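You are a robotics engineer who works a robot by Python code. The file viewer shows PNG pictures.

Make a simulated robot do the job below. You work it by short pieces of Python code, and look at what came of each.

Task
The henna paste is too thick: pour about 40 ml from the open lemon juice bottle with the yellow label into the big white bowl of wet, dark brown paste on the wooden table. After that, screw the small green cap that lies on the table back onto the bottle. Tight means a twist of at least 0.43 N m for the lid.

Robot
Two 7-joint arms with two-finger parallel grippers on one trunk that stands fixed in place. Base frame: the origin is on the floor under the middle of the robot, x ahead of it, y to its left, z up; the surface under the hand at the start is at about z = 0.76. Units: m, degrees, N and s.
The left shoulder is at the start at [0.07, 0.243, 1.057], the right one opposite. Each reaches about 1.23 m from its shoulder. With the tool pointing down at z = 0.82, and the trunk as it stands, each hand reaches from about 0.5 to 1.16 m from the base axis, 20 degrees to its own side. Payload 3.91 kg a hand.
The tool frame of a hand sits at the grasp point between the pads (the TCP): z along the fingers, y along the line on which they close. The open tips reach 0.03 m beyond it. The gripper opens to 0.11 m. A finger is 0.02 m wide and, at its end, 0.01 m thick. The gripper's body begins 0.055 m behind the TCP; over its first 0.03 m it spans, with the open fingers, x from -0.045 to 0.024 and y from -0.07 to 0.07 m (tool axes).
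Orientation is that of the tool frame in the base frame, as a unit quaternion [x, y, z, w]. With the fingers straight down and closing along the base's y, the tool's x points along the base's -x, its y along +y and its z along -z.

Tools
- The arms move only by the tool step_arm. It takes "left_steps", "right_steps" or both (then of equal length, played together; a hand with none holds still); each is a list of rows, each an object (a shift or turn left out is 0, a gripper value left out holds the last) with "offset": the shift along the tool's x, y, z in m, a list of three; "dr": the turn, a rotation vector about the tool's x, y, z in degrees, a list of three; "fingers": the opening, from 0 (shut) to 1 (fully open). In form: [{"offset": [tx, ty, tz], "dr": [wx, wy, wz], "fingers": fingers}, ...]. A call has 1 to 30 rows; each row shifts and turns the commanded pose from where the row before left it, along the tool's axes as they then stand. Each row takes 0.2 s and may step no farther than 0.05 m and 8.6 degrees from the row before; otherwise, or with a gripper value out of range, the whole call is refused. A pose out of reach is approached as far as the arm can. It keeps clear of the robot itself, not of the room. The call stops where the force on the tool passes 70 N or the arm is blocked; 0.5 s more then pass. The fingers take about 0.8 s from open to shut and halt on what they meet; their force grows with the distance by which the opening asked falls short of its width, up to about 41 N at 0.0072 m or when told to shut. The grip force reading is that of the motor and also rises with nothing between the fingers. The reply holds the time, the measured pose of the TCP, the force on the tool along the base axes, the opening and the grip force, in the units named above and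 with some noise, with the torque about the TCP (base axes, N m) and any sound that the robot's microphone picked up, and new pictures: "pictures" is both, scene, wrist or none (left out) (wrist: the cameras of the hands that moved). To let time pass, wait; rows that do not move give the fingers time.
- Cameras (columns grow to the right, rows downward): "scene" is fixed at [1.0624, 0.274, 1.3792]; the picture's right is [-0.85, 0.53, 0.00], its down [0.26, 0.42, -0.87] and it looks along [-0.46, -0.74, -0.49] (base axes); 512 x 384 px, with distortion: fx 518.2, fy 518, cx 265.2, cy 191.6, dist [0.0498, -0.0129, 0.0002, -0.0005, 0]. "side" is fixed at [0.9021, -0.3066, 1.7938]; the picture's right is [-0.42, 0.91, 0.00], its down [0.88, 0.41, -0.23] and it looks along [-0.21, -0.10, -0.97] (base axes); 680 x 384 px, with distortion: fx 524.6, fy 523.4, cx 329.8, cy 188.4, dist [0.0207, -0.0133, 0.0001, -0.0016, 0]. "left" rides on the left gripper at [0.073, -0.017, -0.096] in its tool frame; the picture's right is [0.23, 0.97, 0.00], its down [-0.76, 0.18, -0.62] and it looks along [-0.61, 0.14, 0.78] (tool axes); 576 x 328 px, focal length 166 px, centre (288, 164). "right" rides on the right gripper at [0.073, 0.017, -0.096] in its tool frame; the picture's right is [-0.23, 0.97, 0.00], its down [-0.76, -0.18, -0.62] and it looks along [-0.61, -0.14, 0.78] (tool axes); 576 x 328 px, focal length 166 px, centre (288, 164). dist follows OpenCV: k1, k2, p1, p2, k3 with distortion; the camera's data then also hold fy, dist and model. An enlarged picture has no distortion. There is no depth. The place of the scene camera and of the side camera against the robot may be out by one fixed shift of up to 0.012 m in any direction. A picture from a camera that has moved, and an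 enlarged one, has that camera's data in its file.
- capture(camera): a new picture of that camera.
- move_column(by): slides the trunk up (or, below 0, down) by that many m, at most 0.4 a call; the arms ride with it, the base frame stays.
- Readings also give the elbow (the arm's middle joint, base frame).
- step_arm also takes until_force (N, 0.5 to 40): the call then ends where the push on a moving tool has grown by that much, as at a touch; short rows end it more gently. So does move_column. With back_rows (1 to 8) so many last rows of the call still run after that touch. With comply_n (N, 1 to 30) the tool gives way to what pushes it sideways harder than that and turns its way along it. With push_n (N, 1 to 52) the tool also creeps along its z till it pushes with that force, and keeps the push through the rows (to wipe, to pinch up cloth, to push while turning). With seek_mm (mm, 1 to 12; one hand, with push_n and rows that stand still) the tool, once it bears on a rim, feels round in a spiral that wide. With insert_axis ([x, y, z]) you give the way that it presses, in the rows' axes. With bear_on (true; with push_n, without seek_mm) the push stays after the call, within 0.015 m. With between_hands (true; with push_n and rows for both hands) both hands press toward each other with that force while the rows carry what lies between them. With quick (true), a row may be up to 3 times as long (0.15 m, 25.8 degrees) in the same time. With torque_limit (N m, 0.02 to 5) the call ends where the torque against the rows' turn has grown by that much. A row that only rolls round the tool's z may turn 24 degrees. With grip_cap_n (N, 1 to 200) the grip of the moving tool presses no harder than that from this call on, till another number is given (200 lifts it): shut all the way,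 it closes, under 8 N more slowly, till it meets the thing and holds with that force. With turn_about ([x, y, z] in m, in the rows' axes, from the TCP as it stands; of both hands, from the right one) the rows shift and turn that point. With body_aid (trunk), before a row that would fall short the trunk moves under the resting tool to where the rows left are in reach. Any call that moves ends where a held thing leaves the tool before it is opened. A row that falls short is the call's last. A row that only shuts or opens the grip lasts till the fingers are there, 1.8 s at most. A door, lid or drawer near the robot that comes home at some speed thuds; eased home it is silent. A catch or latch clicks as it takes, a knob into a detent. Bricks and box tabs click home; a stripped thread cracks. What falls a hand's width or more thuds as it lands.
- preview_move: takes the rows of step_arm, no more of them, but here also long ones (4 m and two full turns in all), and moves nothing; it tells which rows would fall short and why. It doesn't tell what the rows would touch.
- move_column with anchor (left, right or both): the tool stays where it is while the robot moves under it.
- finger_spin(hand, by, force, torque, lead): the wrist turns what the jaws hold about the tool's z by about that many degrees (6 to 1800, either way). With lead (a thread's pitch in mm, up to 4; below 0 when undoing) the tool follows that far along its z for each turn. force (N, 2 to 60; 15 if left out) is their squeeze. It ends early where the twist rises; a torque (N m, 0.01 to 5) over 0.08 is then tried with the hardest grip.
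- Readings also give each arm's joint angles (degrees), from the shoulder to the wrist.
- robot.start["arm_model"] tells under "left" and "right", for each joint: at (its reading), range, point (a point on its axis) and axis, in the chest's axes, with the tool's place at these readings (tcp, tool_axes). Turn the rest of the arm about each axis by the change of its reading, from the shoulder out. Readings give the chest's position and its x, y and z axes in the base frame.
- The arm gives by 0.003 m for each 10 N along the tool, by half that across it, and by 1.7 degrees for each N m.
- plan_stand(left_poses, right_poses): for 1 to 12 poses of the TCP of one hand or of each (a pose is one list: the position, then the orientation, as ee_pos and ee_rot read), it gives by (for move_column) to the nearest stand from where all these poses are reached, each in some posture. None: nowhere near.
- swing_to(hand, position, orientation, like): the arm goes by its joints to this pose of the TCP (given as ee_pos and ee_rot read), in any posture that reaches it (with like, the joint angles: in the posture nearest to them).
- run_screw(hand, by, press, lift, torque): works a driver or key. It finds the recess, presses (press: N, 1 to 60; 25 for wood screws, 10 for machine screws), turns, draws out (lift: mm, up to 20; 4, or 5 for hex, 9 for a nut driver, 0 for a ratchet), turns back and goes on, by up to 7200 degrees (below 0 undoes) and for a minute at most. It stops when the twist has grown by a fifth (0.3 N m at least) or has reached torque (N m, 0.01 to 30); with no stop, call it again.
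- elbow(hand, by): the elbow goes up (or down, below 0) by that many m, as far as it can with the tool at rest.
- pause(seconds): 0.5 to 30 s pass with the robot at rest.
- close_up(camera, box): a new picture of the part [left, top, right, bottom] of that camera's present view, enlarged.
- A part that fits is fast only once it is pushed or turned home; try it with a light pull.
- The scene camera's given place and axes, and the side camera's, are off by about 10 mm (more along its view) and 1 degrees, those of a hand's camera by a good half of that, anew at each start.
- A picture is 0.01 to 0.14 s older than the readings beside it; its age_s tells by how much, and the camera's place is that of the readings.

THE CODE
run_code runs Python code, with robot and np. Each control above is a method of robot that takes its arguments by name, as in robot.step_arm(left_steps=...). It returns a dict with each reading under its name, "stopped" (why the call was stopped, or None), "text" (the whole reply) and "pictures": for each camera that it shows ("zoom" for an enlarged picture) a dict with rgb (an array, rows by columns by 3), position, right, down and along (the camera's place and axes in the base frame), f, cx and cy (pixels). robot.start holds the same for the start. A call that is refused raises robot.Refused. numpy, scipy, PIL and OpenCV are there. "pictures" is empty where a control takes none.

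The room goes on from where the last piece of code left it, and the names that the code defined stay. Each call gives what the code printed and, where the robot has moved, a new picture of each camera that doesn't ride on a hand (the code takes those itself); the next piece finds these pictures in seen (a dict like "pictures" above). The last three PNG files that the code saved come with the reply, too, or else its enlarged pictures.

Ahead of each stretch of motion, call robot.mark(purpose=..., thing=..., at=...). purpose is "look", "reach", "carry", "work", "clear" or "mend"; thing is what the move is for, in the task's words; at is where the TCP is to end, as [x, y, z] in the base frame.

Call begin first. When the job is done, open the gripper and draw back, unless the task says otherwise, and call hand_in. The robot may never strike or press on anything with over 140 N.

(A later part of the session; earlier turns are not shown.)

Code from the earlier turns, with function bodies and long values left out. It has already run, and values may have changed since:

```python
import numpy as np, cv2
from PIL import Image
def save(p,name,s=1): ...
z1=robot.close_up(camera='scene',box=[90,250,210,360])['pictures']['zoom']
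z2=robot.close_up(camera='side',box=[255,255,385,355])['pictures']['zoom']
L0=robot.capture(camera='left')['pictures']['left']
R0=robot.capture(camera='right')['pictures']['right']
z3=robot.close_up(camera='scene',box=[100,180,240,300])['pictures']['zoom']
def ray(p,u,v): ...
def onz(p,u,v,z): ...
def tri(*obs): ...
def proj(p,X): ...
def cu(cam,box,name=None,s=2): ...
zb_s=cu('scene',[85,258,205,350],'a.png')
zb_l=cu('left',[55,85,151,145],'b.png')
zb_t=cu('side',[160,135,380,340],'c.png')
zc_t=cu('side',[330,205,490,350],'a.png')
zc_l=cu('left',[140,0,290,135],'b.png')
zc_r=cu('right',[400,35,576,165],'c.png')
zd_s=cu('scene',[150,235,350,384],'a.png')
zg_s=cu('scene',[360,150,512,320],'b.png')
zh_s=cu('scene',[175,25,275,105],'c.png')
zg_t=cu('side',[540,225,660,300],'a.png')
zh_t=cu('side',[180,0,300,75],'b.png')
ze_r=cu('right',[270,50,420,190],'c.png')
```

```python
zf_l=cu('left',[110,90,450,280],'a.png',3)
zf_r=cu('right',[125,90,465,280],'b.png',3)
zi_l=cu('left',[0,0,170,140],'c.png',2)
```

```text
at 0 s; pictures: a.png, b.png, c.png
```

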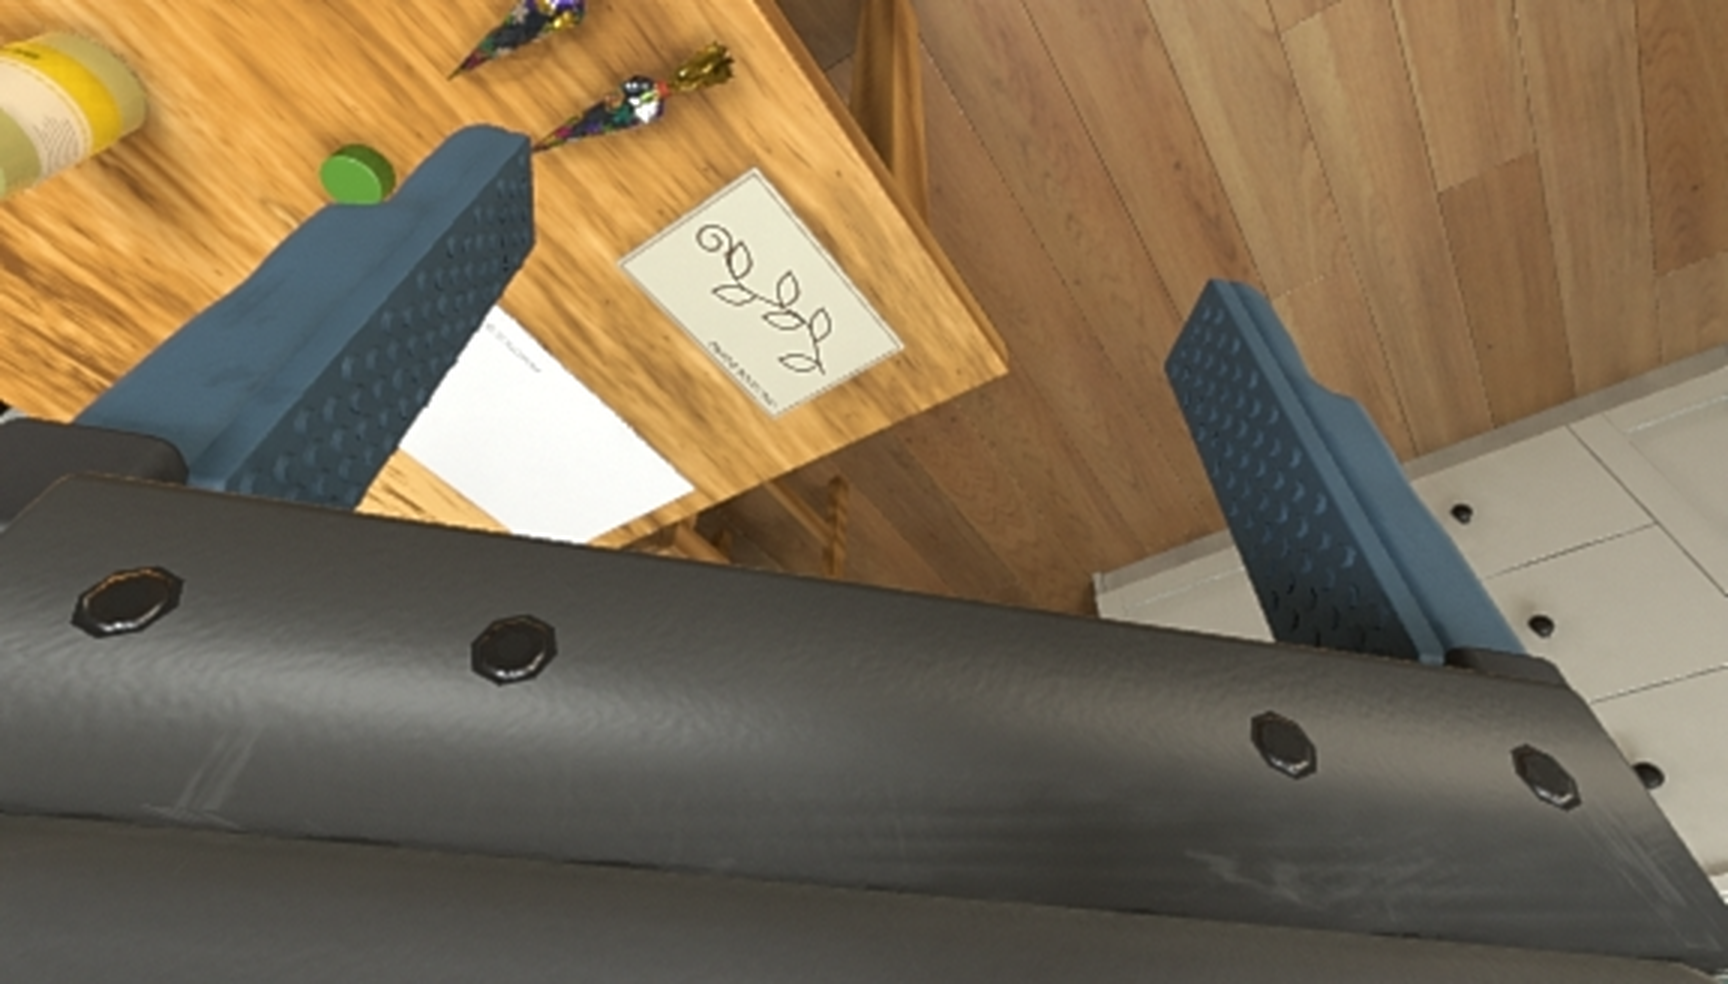

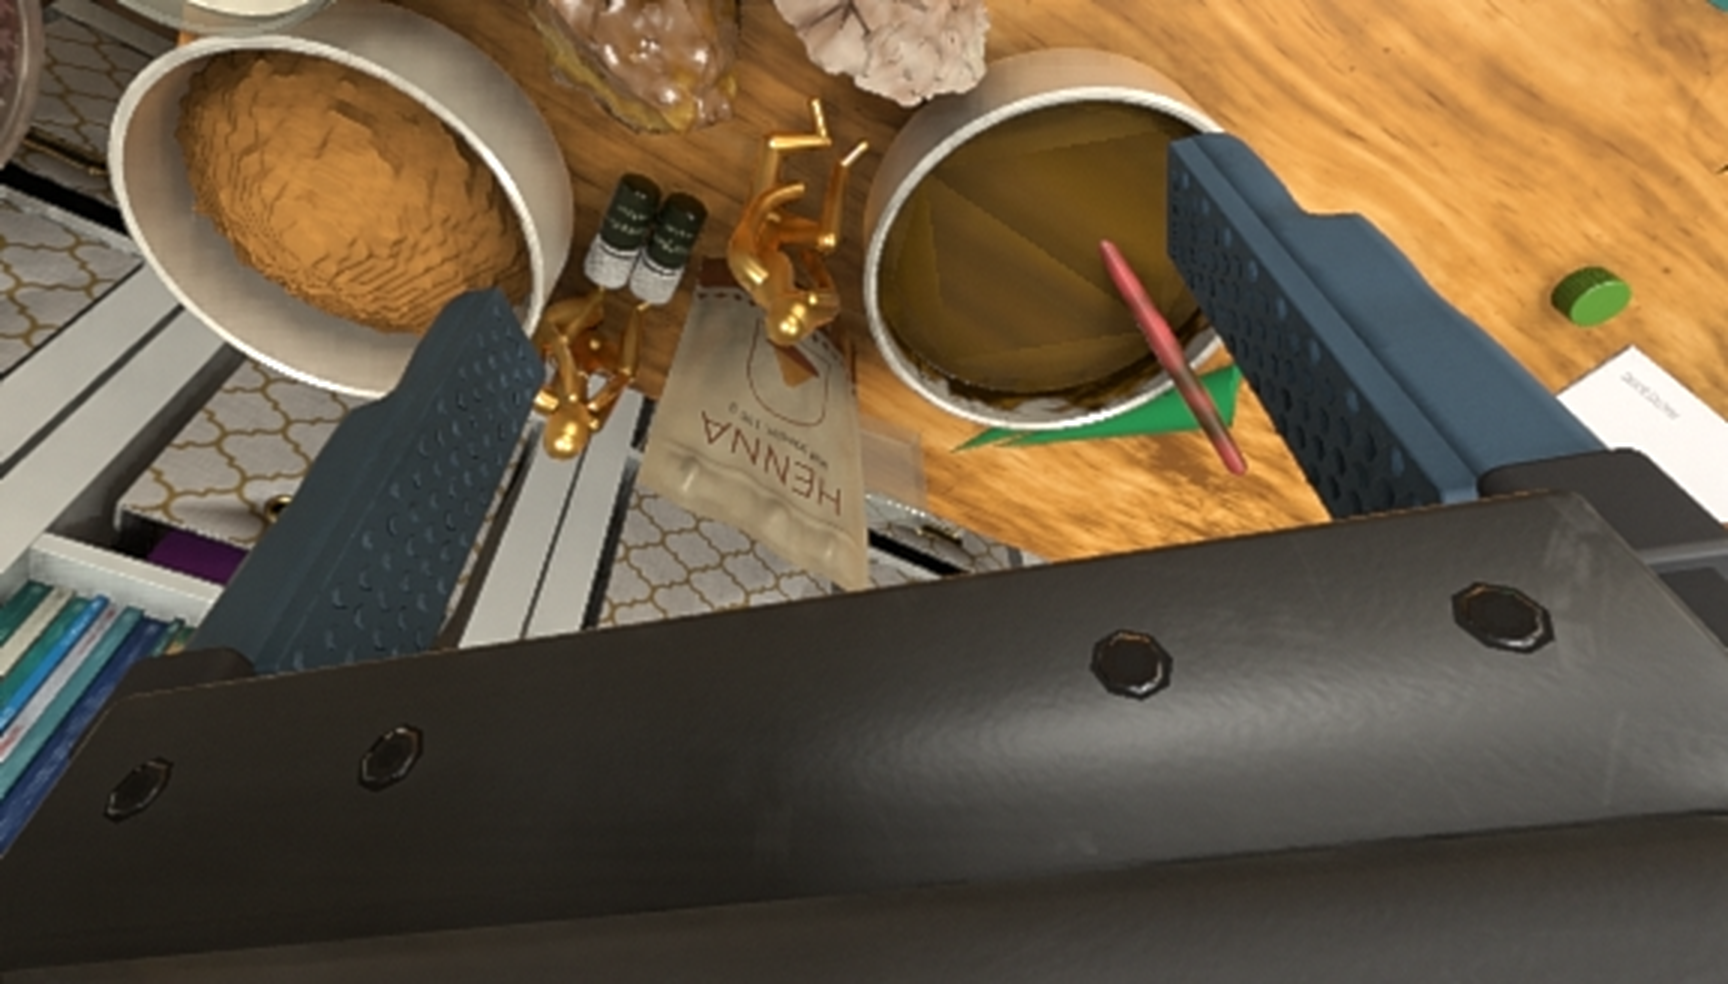

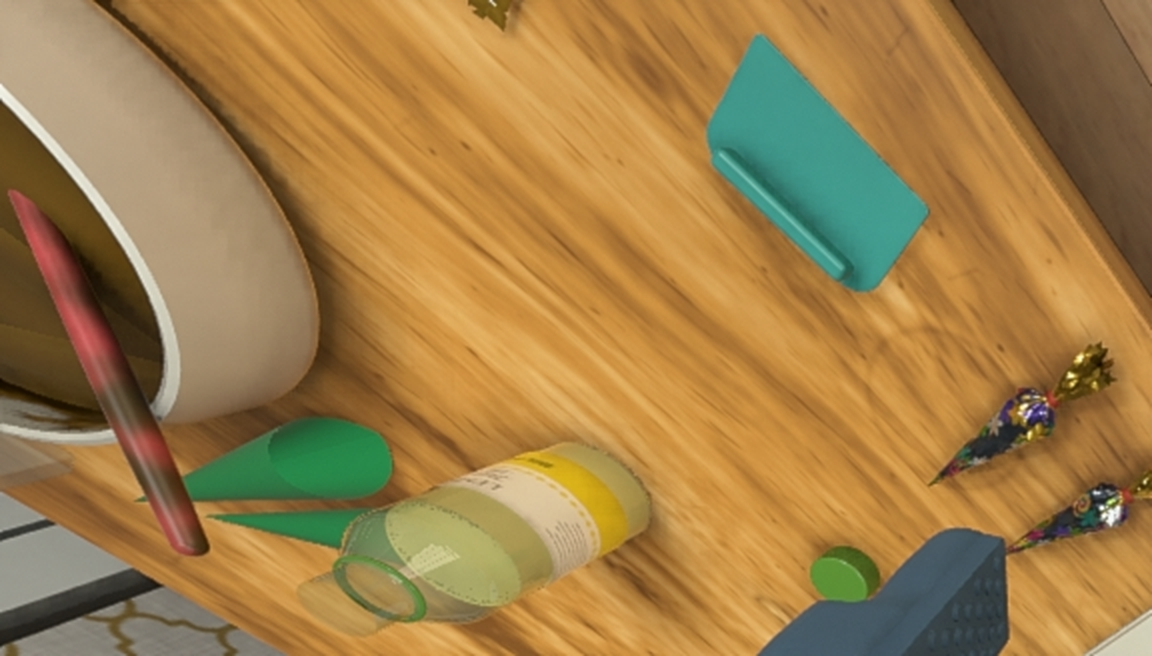

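```python
from scipy.spatial.transform import Rotation as Rot
from scipy.optimize import least_squares
for z in (z1,z3,zb_s,zd_s,zg_s,zh_s): z['cam']='scene'
for z in (z2,zb_t,zc_t,zg_t,zh_t): z['cam']='side'
for z in (L0,zb_l,zc_l,zf_l,zi_l): z['cam']='left'
for z in (R0,zc_r,ze_r,zf_r): z['cam']='right'
S=robot.start
def pose(r,h): return np.array(r[h+'_ee_pos']),Rot.from_quat(r[h+'_ee_rot']).as_matrix()
PL0=pose(S,'left');PR0=pose(S,'right')
def px(u,v,s): return ((u+0.5)/s-0.5,(v+0.5)/s-0.5)
def O(p,u,v,s=2): return (p,)+px(u,v,s)
pts={
'ring':[O(zb_s,484,119),O(zb_l,335,444),O(z2,229,134,1)],
'cardA':[O(zc_t,645,55),O(zc_l,318,35),O(zc_r,627,78),O(zd_s,804,497)],
'cardB':[O(zc_t,753,240),O(zc_l,495,217),O(zc_r,740,162),O(zd_s,798,686)],
'tip1':[O(zc_t,579,563),O(zc_l,495,503),O(zc_r,579,441)],
'tip2':[O(zc_t,632,696),O(zc_r,625,484)],
'red1':[O(zc_t,844,471),O(zc_l,621,414),O(zc_r,838,291)],
'red2':[O(zc_t,908,628),O(zc_l,699,514),O(zc_r,884,356)],
'red3':[O(zb_t,1037,226),O(zd_s,679,342),O(zc_r,410,115)],
'cap':[O(zc_t,385,673),O(zc_l,402,600),O(zc_r,465,570)],
'stain':[O(zb_t,927,131),O(zd_s,624,211),O(zc_r,234,98)],
'gtip1':[O(zb_t,271,502),O(zi_l,135,500),O(ze_r,423,594)],
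'gtip2':[O(zb_t,325,531),O(zi_l,206,517)],
'sptip':[O(zb_t,583,271),O(zi_l,12,191),O(ze_r,563,402),O(zd_s,114,74)],
'spend':[O(zb_t,549,520),O(ze_r,685,607),O(z3,160,479),O(zi_l,192,545)],
'v1':[O(zf_l,755,167,3),O(zc_r,924,397)],
'v2':[O(zf_l,618,264,3),O(zc_r,689,552)],
'v3':[O(zf_l,905,347,3),O(zc_r,1034,520)],
'v4':[O(zf_l,775,419,3),O(zc_r,806,648)],
'liq':[O(zb_s,504,275),O(zb_l,506,362)],
}
# tool-frame points: function of g params
def tipc(sx,sy): return lambda g:np.array([sx*g[0],sy*g[1],g[2]])
def fscr(sx,sy): return lambda g:np.array([sx*g[3],sy*g[4],g[5]])
def bscr(sx,sy,o): return lambda g:np.array([sx*g[6],sy*(g[8] if o else g[7]),g[9]])
g0=np.array([0.01,0.055,0.03,0.006,0.07,-0.05,0.02,0.03,0.048,-0.062]);gs=np.array([.0007,.0005,.0007,.01,.01,.02,.01,.02,.02,.02])
tobs=[(PL0,tipc(-1,-1),O(zg_s,373,411)),(PL0,tipc(1,-1),O(zg_s,435,388)),(PL0,tipc(-1,1),O(zg_s,774,690)),
(PR0,tipc(-1,-1),O(zh_s,308,535)),(PR0,tipc(1,-1),O(zh_s,389,523)),(PR0,tipc(-1,1),O(zh_s,551,678)),
(PR0,tipc(-1,1),O(zh_t,622,645)),
(PR0,fscr(1,1),O(zh_t,677,318)),(PR0,fscr(-1,1),O(zh_t,639,386)),(PR0,fscr(1,1),O(zh_s,646,286)),(PR0,fscr(-1,1),O(zh_s,595,293)),
(PL0,fscr(1,1),O(zg_s,990,362)),(PL0,fscr(-1,1),O(zg_s,948,380)),(PL0,fscr(1,-1),O(zg_t,472,299)),(PL0,fscr(-1,-1),O(zg_t,442,387)),
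(PL0,bscr(-1,-1,1),O(zg_s,405,69)),(PL0,bscr(-1,1,0),O(zg_s,681,215)),(PL0,bscr(-1,1,1),O(zg_s,775,265)),
(PR0,bscr(-1,1,0),O(zh_s,398,173)),(PR0,bscr(-1,1,1),O(zh_s,447,194)),(PR0,bscr(-1,1,0),O(zh_t,236,307)),(PR0,bscr(-1,1,1),O(zh_t,379,367)),
(PL0,bscr(-1,-1,1),O(zg_t,672,613)),(PL0,bscr(-1,-1,0),O(zg_t,849,690)),
(PL0,tipc(1,-1),O(zf_l,530,135,3)),(PL0,tipc(-1,-1),O(zf_l,535,243,3)),(PL0,tipc(1,1),O(zf_l,1212,279,3)),(PL0,tipc(-1,1),O(zf_l,1165,368,3)),
(PL0,bscr(1,-1,1),O(zf_l,128,601,3)),(PL0,bscr(1,-1,0),O(zf_l,514,649,3)),(PL0,bscr(1,1,0),O(zf_l,1284,744,3)),(PL0,bscr(1,1,1),O(zf_l,1546,777,3)),
(PR0,tipc(1,-1),O(zf_r,497,287,3)),(PR0,tipc(-1,-1),O(zf_r,545,372,3)),(PR0,tipc(1,1),O(zf_r,1170,141,3)),(PR0,tipc(-1,1),O(zf_r,1168,253,3)),
(PR0,bscr(1,-1,1),O(zf_r,138,789,3)),(PR0,bscr(1,-1,0),O(zf_r,391,757,3)),(PR0,bscr(1,1,0),O(zf_r,1131,663,3)),(PR0,bscr(1,1,1),O(zf_r,1502,617,3)),
]
cams=['scene','side','left','right']
def corr(p,c):
    M=np.c_[p['right'],p['down'],p['along']]
    q=dict(p);q['position']=np.array(p['position'])+M@c[:3]
    M2=M@Rot.from_rotvec(c[3:]).as_matrix()
    q['right'],q['down'],q['along']=M2.T
    return q
def BA(pts,tobs,verbose=True):
    names=list(pts)
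    X0=np.concatenate([np.zeros(24),g0]+[tri(*pts[n])[0] for n in names])
    def res(X,show=False):
        C={c:X[6*i:6*i+6] for i,c in enumerate(cams)};g=X[24:34];r=[]
        for c in cams:
            sp,sr=(0.012,1.0) if c in('scene','side') else (0.005,0.6)
            r+=list(C[c][:3]/sp)+list(np.degrees(C[c][3:])/sr)
        r+=list((g-g0)/gs)
        def rr(P,o,nm):
            p,u,v=o;q=corr(p,C[p['cam']]);oo,d=ray(q,u,v);w=P-oo;dist=np.linalg.norm(w)
            e=np.cross(d,w);s=0.0002+0.0007*dist
            if show: print(nm,p['cam'],round(np.linalg.norm(e)*1000,2),end='; ')
            return list(e/s)
        for i,n in enumerate(names):
            for o in pts[n]: r+=rr(X[34+3*i:37+3*i],o,n)
        for (t,R),fn,o in tobs: r+=rr(t+R@fn(g),o,'tool')
        return np.array(r)
    s=least_squares(res,X0,x_scale=0.01,loss='soft_l1')
    X=s.x;res(X,verbose)
    cov=np.linalg.inv(s.jac.T@s.jac);sd=np.sqrt(np.diag(cov))
    C={c:X[6*i:6*i+6] for i,c in enumerate(cams)}
    print()
    for c in cams: print(c,(C[c][:3]*1000).round(1),np.degrees(C[c][3:]).round(2))
    print(X[24:34].round(4))
    P={n:X[34+3*i:37+3*i] for i,n in enumerate(names)}
    for i,n in enumerate(names): print(n,P[n].round(4),(sd[34+3*i:37+3*i]*1000).round(1))
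    return C,P,X[24:34]
C,P,G=BA(pts,tobs)
def cc(p): return corr(p,C[p['cam']])
```

```text
ring scene 0.35; ring left 0.17; ring side 0.32; cardA side 0.24; cardA left 0.54; cardA right 0.29; cardA scene 0.55; cardB side 0.62; cardB left 0.08; cardB right 0.08; cardB scene 0.19; tip1 side 0.07; tip1 left 0.24; tip1 right 0.37; tip2 side 0.04; tip2 right 0.02; red1 side 0.22; red1 left 0.25; red1 right 0.32; red2 side 0.38; red2 left 0.37; red2 right 0.59; red3 side 0.48; red3 scene 0.13; red3 right 0.15; cap side 0.62; cap left 1.35; cap right 0.86; stain side 0.43; stain scene 0.27; stain right 0.05; gtip1 side 2.42; gtip1 left 0.39; gtip1 right 0.84; gtip2 side 0.53; gtip2 left 0.34; sptip side 0.55; sptip left 0.23; sptip right 0.26; sptip scene 1.04; spend side 0.12; spend right 0.35; spend scene 1.01; spend left 0.21; v1 left 0.09; v1 right 0.16; v2 left 0.25; v2 right 0.41; v3 left 0.01; v3 right 0.02; v4 left 0.01; v4 right 0.02; liq scene 0.1; liq left 0.06; tool scene 0.32; tool scene 0.38; tool scene 0.11; tool scene 0.1; tool scene 0.45; tool scene 0.39; tool side 0.39; tool side 0.15; tool side 0.1; tool scene 0.09; tool scene 0.24; tool scene 0.07; tool scene 0.17; tool side 0.15; tool side 0.08; tool scene 0.05; tool scene 0.12; tool scene 0.14; tool scene 0.25; tool scene 0.36; tool side 0.14; tool side 0.13; tool side 0.05; tool side 0.11; tool left 0.07; tool left 0.5; tool left 0.07; tool left 0.22; tool left 0.02; tool left 0.03; tool left 0.01; tool left 0.02; tool right 0.15; tool right 0.28; tool right 0.13; tool right 0.36; tool right 0.01; tool right 0.06; tool right 0.06; tool right 0.03; 
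scene [-3.1 -4.6 -3.5] [ 0.89 -0.79 -0.41]
side [ 0.8 -1.7  3.5] [-0.03  0.38  0.83]
left [2.8 2.  1.9] [-0.09  0.26  0.16]
right [ 1.  -2.1  1.2] [-0.27 -0.43  0.19]
[ 0.0097  0.056   0.03    0.0056  0.0714 -0.0484  0.0233  0.0253  0.046
 -0.064 ]
ring [ 0.8925 -0.3788  0.8889] [0.8 0.9 1.3]
cardA [ 0.6679 -0.247   0.7613] [1.  0.7 1.2]
cardB [ 0.7148 -0.184   0.7607] [1.  0.7 1.3]
tip1 [ 0.8492 -0.1978  0.7588] [1.1 0.7 1.5]
tip2 [ 0.8841 -0.1629  0.76  ] [1.3 1.1 1.9]
red1 [ 0.7816 -0.1254  0.775 ] [1.  0.6 1.5]
red2 [ 0.823  -0.0851  0.7752] [1.1 0.6 1.6]
red3 [ 0.6608 -0.3327  0.7613] [1.  0.8 1.3]
cap [ 0.9121 -0.2473  0.7761] [1.2 0.7 1.6]
stain [ 0.6368 -0.4075  0.7601] [1.  0.7 1.3]
gtip1 [ 0.957  -0.6336  0.7626] [1.4 1.1 1.8]
gtip2 [ 0.9602 -0.6035  0.7616] [1.3 1.5 2.1]
sptip [ 0.7877 -0.5336  0.8033] [0.9 0.7 1.2]
spend [ 0.9067 -0.4819  0.8623] [0.9 0.7 1.3]
v1 [ 0.8607 -0.0355  0.7626] [1.3 0.7 1.9]
v2 [ 0.9415 -0.1087  0.7623] [1.4 0.7 1.8]
v3 [0.9624 0.0742 0.7629] [1.8 1.  2.3]
v4 [1.0425e+00 1.0000e-04 7.6300e-01] [1.9 0.8 2.2]
liq [ 0.8928 -0.3806  0.8509] [1.  1.4 1.6]
at 0 s; pictures: none, as the robot has not moved
```

```python
def cu(cam,box,name=None,s=2):
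    z=robot.close_up(camera=cam,box=[float(b) for b in box])['pictures']['zoom'];z['cam']=cam
    if name: save(z,name,s)
    return z
B=np.array([0.8925,-0.379])
def rectify(p,org,ax,rng=(-0.04,0.04),zr=(-0.01,0.165),sc=6000):
    # image on the plane through the axis facing the camera
    q=cc(p);v=q['position']-org;v-=ax*(v@ax);v/=np.linalg.norm(v);e=np.cross(ax,v)
    xs=np.arange(rng[0],rng[1],1/sc);zs=np.arange(zr[1],zr[0],-1/sc)
    XX,ZZ=np.meshgrid(xs,zs);W=org+XX.reshape(-1,1)*e+ZZ.reshape(-1,1)*ax
    uv=proj(q,W).astype(np.float32).reshape(XX.shape+(2,))
    return cv2.remap(np.asarray(p['rgb']).astype(np.uint8),uv[...,0],uv[...,1],cv2.INTER_CUBIC)
def circfit(obs,x0,fix=None):
    def f(x):
        r=[]
        c=x[:2] if fix is None else fix
        for p,u,v in obs:
            w=onz(cc(p),u,v,x[2]);r.append(np.linalg.norm(w[:2]-c)-x[3])
        return np.array(r)
    s=least_squares(f,x0);return s.x.round(4),(s.fun*1000).round(1)
print('bowl rim',circfit([O(zb_t,325,250),O(zb_t,530,51),O(zb_t,719,240),O(zb_t,510,438),O(z3,146,360),O(z3,530,155),O(z3,797,300),O(z3,450,505),O(ze_r,342,440),O(ze_r,500,574),O(ze_r,550,260)],[0.8,-0.56,0.84,0.1]))
print('liq',circfit([O(zb_s,365,295),O(zb_s,530,186),O(zb_s,642,255),O(zb_s,480,364),O(zb_l,348,290),O(zb_l,420,239),O(zb_l,665,430),O(zb_l,600,485)],[0.89,-0.38,0.85,0.028]))
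print('ring',circfit([O(zb_s,396,128),O(zb_s,497,64),O(zb_s,571,108),O(zb_s,470,174),O(zb_l,226,395),O(zb_l,275,365),O(zb_l,445,490),O(zb_l,400,524)],[0.89,-0.38,0.88,0.018]))
print('mouth',circfit([O(zb_s,400,48),O(zb_s,545,30),O(zb_l,141,455),O(zb_l,290,557),O(zb_l,200,526),O(zb_l,329,528),O(z1,225,27,1),O(z2,199,135,1),O(z2,255,135,1),O(z2,227,163,1)],[0.89,-0.38,0.905,0.014]))
print('base',circfit([O(zb_s,530,729),O(zb_s,440,697),O(zb_s,660,685),O(zb_s,691,620),O(zb_l,970,260),O(zb_l,900,153),O(zb_l,780,101)],[0.89,-0.38,0.76,0.028]))
print('paste',circfit([O(z3,182,405),O(z3,300,272),O(z3,520,235),O(z3,700,268),O(z3,770,335),O(zb_t,352,260),O(zb_t,520,77),O(ze_r,500,540),O(ze_r,362,440)],[0.8,-0.56,0.81,0.09]))
zb1=cu('scene',[100,255,185,319],'a.png',2)
zb2=cu('scene',[105,290,190,354],'b.png',2)
zb3=cu('side',[236,260,349,324],'c.png',2)
```

```text
bowl rim (array([ 0.7888, -0.5618,  0.8315,  0.098 ]), array([-0.3,  0.4,  0.2,  0.5,  0. ,  0.2, -0.2,  0. ,  0.3, -0.5, -0.6]))
liq (array([ 0.893 , -0.3789,  0.8526,  0.026 ]), array([-0.2,  0.2, -0.4, -0.1, -0.2,  0.3,  0.3,  0.1]))
ring (array([ 0.8928, -0.3787,  0.8892,  0.0162]), array([-0.2,  0.5, -0.4,  0.2, -0.2,  0.1,  0.2, -0.2]))
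mouth (array([ 0.8929, -0.3779,  0.9083,  0.0126]), array([ 0.5,  0.3,  0.7, -0.2,  0.6,  0.3, -0.7, -0.8, -0.4, -0.3]))
base (array([ 0.8928, -0.3782,  0.7621,  0.0264]), array([-0.1,  0.1,  0.7, -0.2, -0.2, -0.4,  0.1]))
paste (array([ 0.7897, -0.5612,  0.8078,  0.0904]), array([ 0.1,  4.5, -3.3, -0.8,  0.3,  0.4,  2.9, -1.4, -2.7]))
at 0 s; pictures: a.png, b.png, c.png
```

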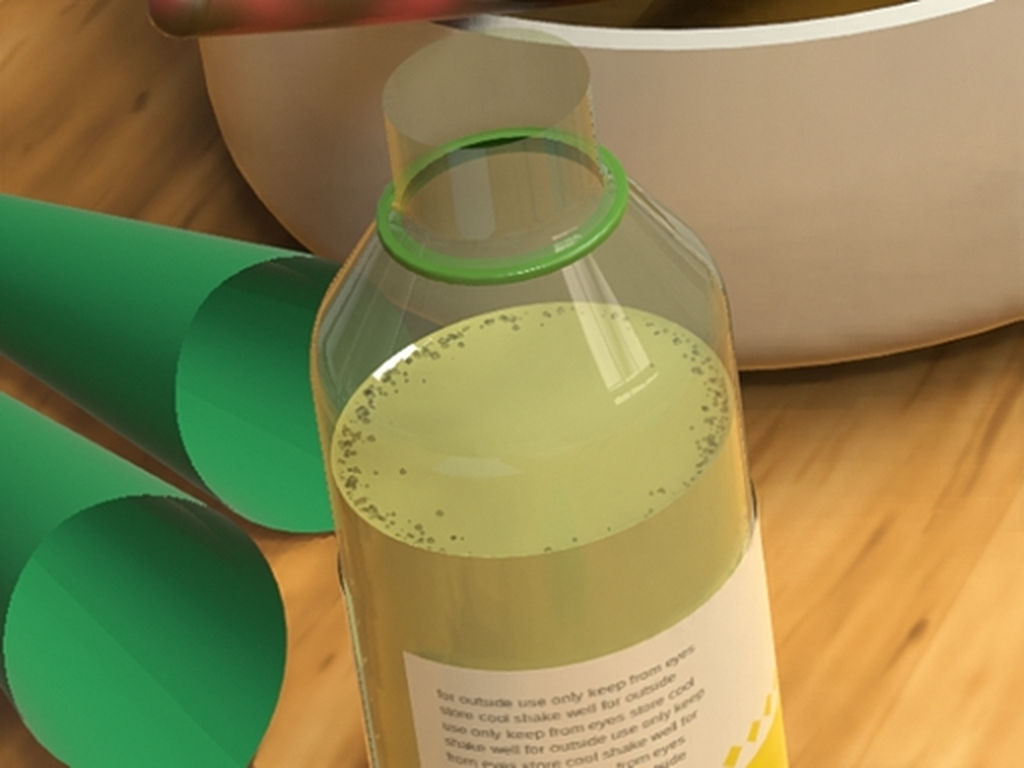

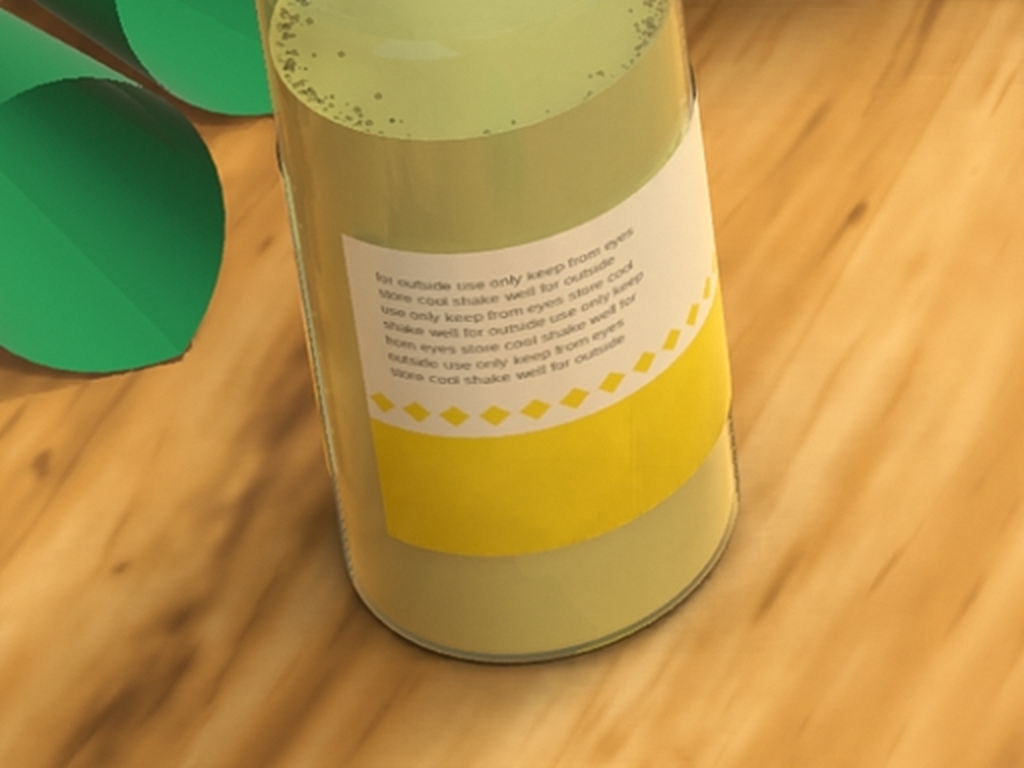

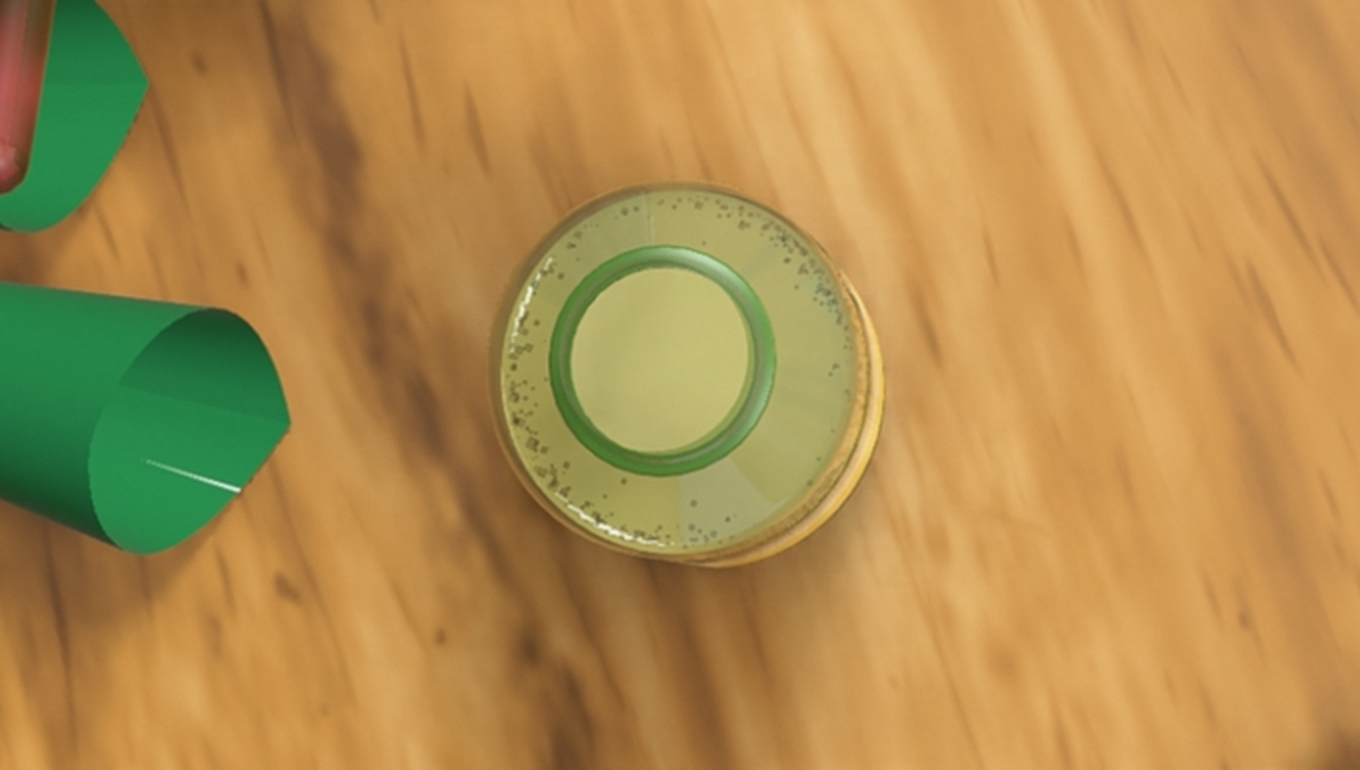

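```python
B=np.array([0.8928,-0.3786]);ZT=0.7605
def circ(c,r,ax=np.array([0,0,1.]),n=90):
    a=np.cross(ax,[1,0.3,0.1]);a/=np.linalg.norm(a);b=np.cross(ax,a);t=np.linspace(0,2*np.pi,n)
    return np.array(c)+r*(np.outer(np.cos(t),a)+np.outer(np.sin(t),b))
def overlay(p,curves,name,s=2):
    im=cv2.resize(np.asarray(p['rgb']).astype(np.uint8),None,fx=s,fy=s,interpolation=cv2.INTER_CUBIC)
    cols=[(255,0,0),(0,0,255),(255,0,255),(0,255,255),(0,0,0)]
    for i,c in enumerate(curves):
        uv=(proj(cc(p),c)+0.5)*s-0.5
        for u,v in uv:
            if abs(u)<1e4 and abs(v)<1e4: cv2.circle(im,(int(round(u)),int(round(v))),1,cols[i%5],-1)
    Image.fromarray(im).save(name)
print('mouth',circfit([O(zb1,383,102),O(zb1,590,72),O(zb1,505,26),O(zb1,440,42),O(zb1,560,40),O(zb1,430,145),O(zb_l,141,455),O(zb_l,290,557),O(zb_l,200,526)],[0.89,-0.38,0.905,0.014]))
print('liq',circfit([O(zb1,332,455),O(zb1,570,302),O(zb1,729,400),O(zb1,490,557),O(zb1,650,513),O(zb1,400,353),O(zb3,500,370),O(zb3,856,370),O(zb3,680,192),O(zb3,680,552)],[0.89,-0.38,0.85,0.028]))
print('cap',circfit([O(z2,441,295,1),O(z2,504,295,1),O(z2,472,263,1),O(z2,472,328,1),O(zc_r,437,577),O(zc_r,496,562),O(zc_r,455,592),O(zc_l,372,593)],[0.912,-0.247,0.776,0.016]))
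prof=[(0.002,0.027),(0.092,0.026),(0.110,0.027),(0.1287,0.0162),(0.148,0.0128)]
cur=[circ([*B,ZT+h],r) for h,r in prof]
overlay(zb1,cur,'a.png');overlay(zb_l,cur,'b.png')
zcap=cu('right',[410,130,466,162],None)
overlay(zcap,[circ([0.9121,-0.2473,ZT],0.016),circ([0.9121,-0.2473,0.7761],0.016)],'c.png')
```

```text
mouth (array([ 0.8929, -0.3787,  0.9079,  0.0129]), array([-0. ,  0.1,  0.4, -0.3, -0.3,  0.1, -0. , -0.1,  0.2]))
liq (array([ 0.8931, -0.3788,  0.8529,  0.0258]), array([ 0. ,  0.1, -0.4,  0.2, -0.2, -0.1, -0. ,  0.3,  0.2, -0.2]))
cap (array([ 0.9128, -0.2472,  0.7775,  0.0152]), array([-0. ,  0.1, -0. , -0.1,  0. , -0.1,  0.1, -0. ]))
at 0 s; pictures: a.png, b.png, c.png
```

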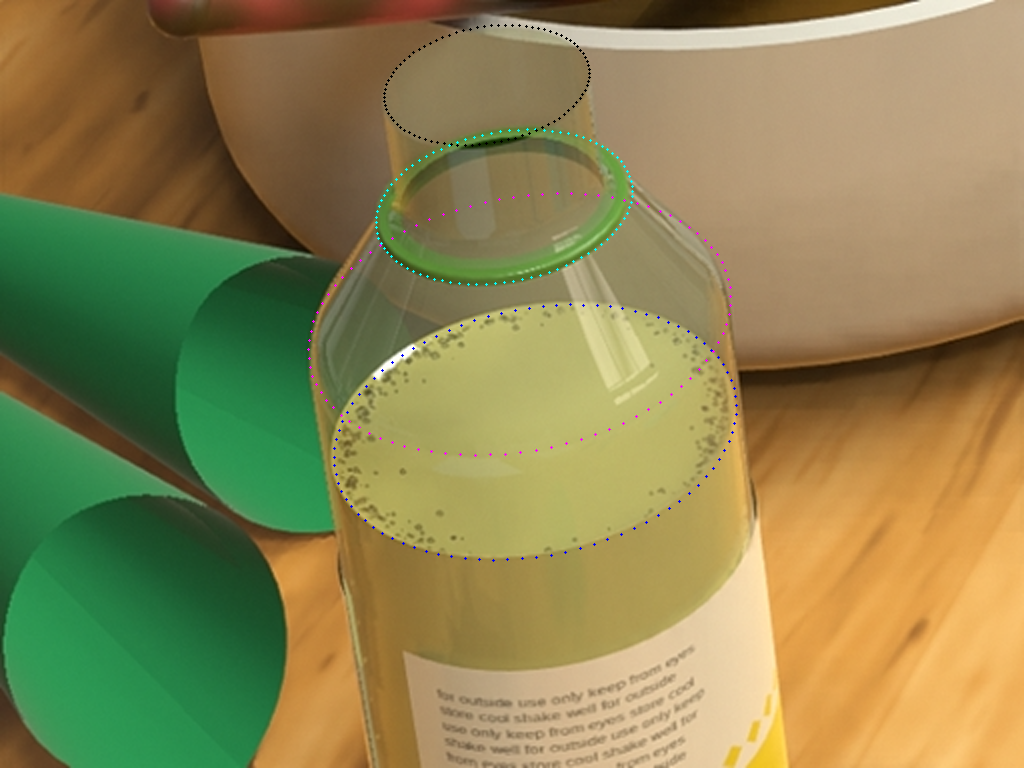

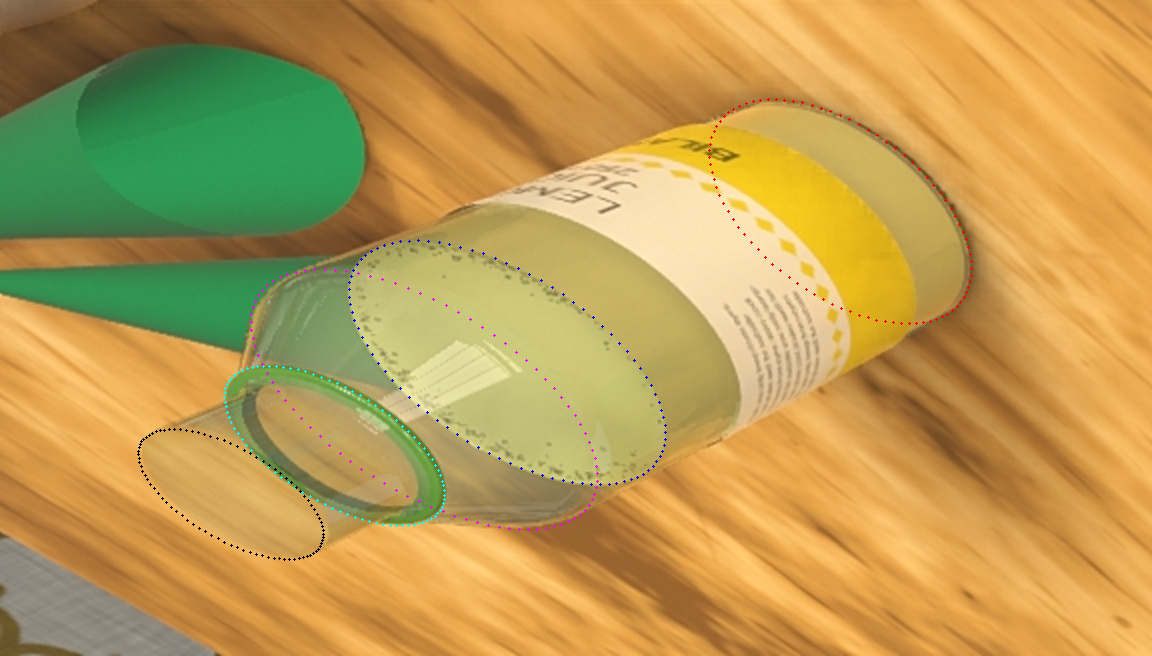

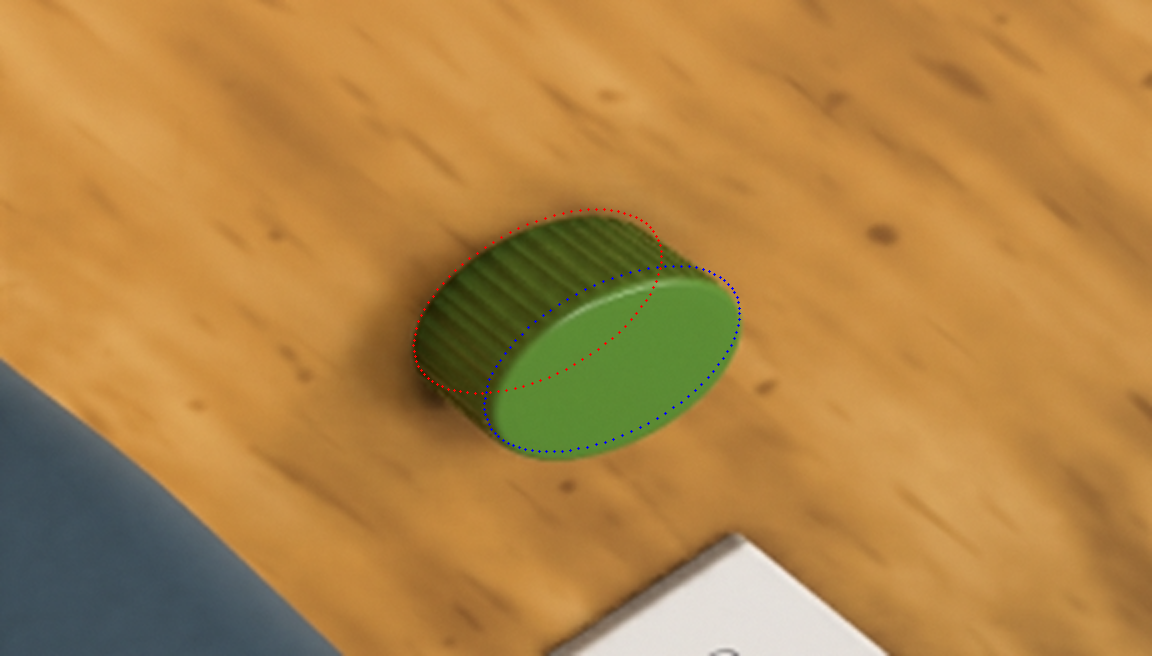

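```python
AM=S['arm_model'];CP=np.array(S['chest position']);CA=np.array(S['chest axes']).T
def fk(h,q,cp=None,ca=None):
    cp=CP if cp is None else cp;ca=CA if ca is None else ca
    m=AM[h];R=np.eye(3);t=np.zeros(3);pts=[]
    for i in range(7):
        p=np.array(m['point'][i]);a=np.array(m['axis'][i]);a=a/np.linalg.norm(a)
        pts.append(cp+ca@(R@p+t))
        Ri=Rot.from_rotvec(a*np.radians(q[i]-m['at'][i])).as_matrix()
        t=R@(p-Ri@p)+t;R=R@Ri
    return cp+ca@(R@np.array(m['tcp'])+t),ca@R@np.array(m['tool_axes']).T,np.array(pts)
for h in('left','right'):
    p,R,pp=fk(h,S[h+'_joint angles']);print(p.round(4),R.round(3),pp[3],S[h+'_elbow'])
def ik(h,p,R,q0,w=0.0003):
    rg=np.array(AM[h]['range']);q0=np.clip(np.array(q0,float),rg[:,0]+.01,rg[:,1]-.01)
    def f(q):
        pp,RR,_=fk(h,q);return np.r_[(pp-p)*10,Rot.from_matrix(RR@R.T).as_rotvec()*2,(q-q0)*w]
    s=least_squares(f,q0,bounds=(rg[:,0],rg[:,1]));return s.x,np.linalg.norm(s.fun[:3])/10,np.degrees(np.linalg.norm(s.fun[3:6])/2)
def sideR(yaw,pitch,up=True):
    y,p=np.radians([yaw,pitch]);z=np.array([np.cos(p)*np.cos(y),np.cos(p)*np.sin(y),-np.sin(p)])
    x=np.array([np.sin(p)*np.cos(y),np.sin(p)*np.sin(y),np.cos(p)])*(1 if up else -1)
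    return np.c_[x,np.cross(z,x),z]
# capacity vs tilt
def mkgrid(prof):
    hs=np.arange(prof[0][0]+.00025,prof[-1][0],0.0005);return hs,np.interp(hs,[a for a,b in prof],[b for a,b in prof])
inner=[(0.002,0.0258),(0.106,0.0258),(0.112,0.0243),(0.129,0.0125),(0.1475,0.0122)]
def vol(th,d,prof=inner):
    # volume below plane: h*cos - s*sin <= d (s toward the low side)
    hs,rs=mkgrid(prof);c,s=np.cos(np.radians(th)),max(np.sin(np.radians(th)),1e-3)
    u=np.clip((hs*c-d)/s/rs,-1,1);return float(np.sum(rs**2*(np.arccos(u)-u*np.sqrt(1-u*u)))*0.0005*1e6)
def capac(th,prof=inner): return vol(th,prof[-1][0]*np.cos(np.radians(th))-prof[-1][1]*np.sin(np.radians(th)),prof)
V0=vol(0,0.0922);print('V0',V0,'full',vol(0,1))
print([(t,round(V0-capac(t),1)) for t in range(72,88)])
cu('scene',[180,0,290,80],'a.png');cu('side',[540,170,680,340],'b.png');cu('scene',[340,0,512,200],'c.png');None
```

```text
[0.7111 0.0157 1.1201] [[-1.    -0.001  0.008]
 [-0.001  1.    -0.001]
 [-0.008 -0.001 -1.   ]] [0.57143284 0.44522565 1.09271759] [0.5709, 0.4468, 1.0895]
[ 0.6072 -0.6355  1.1081] [[-1.    -0.001  0.008]
 [-0.001  1.    -0.004]
 [-0.008 -0.004 -1.   ]] [ 0.11866396 -0.74376999  1.25799515] [0.1185, -0.7452, 1.2571]
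V0 188.2052760541959 full 256.87893045316366
[(72, -12.2), (73, -7.0), (74, -1.2), (75, 5.4), (76, 12.9), (77, 21.1), (78, 29.6), (79, 38.4), (80, 47.5), (81, 56.7), (82, 66.0), (83, 75.3), (84, 84.6), (85, 93.8), (86, 102.9), (87, 111.9)]
at 0 s; pictures: a.png, b.png, c.png
```

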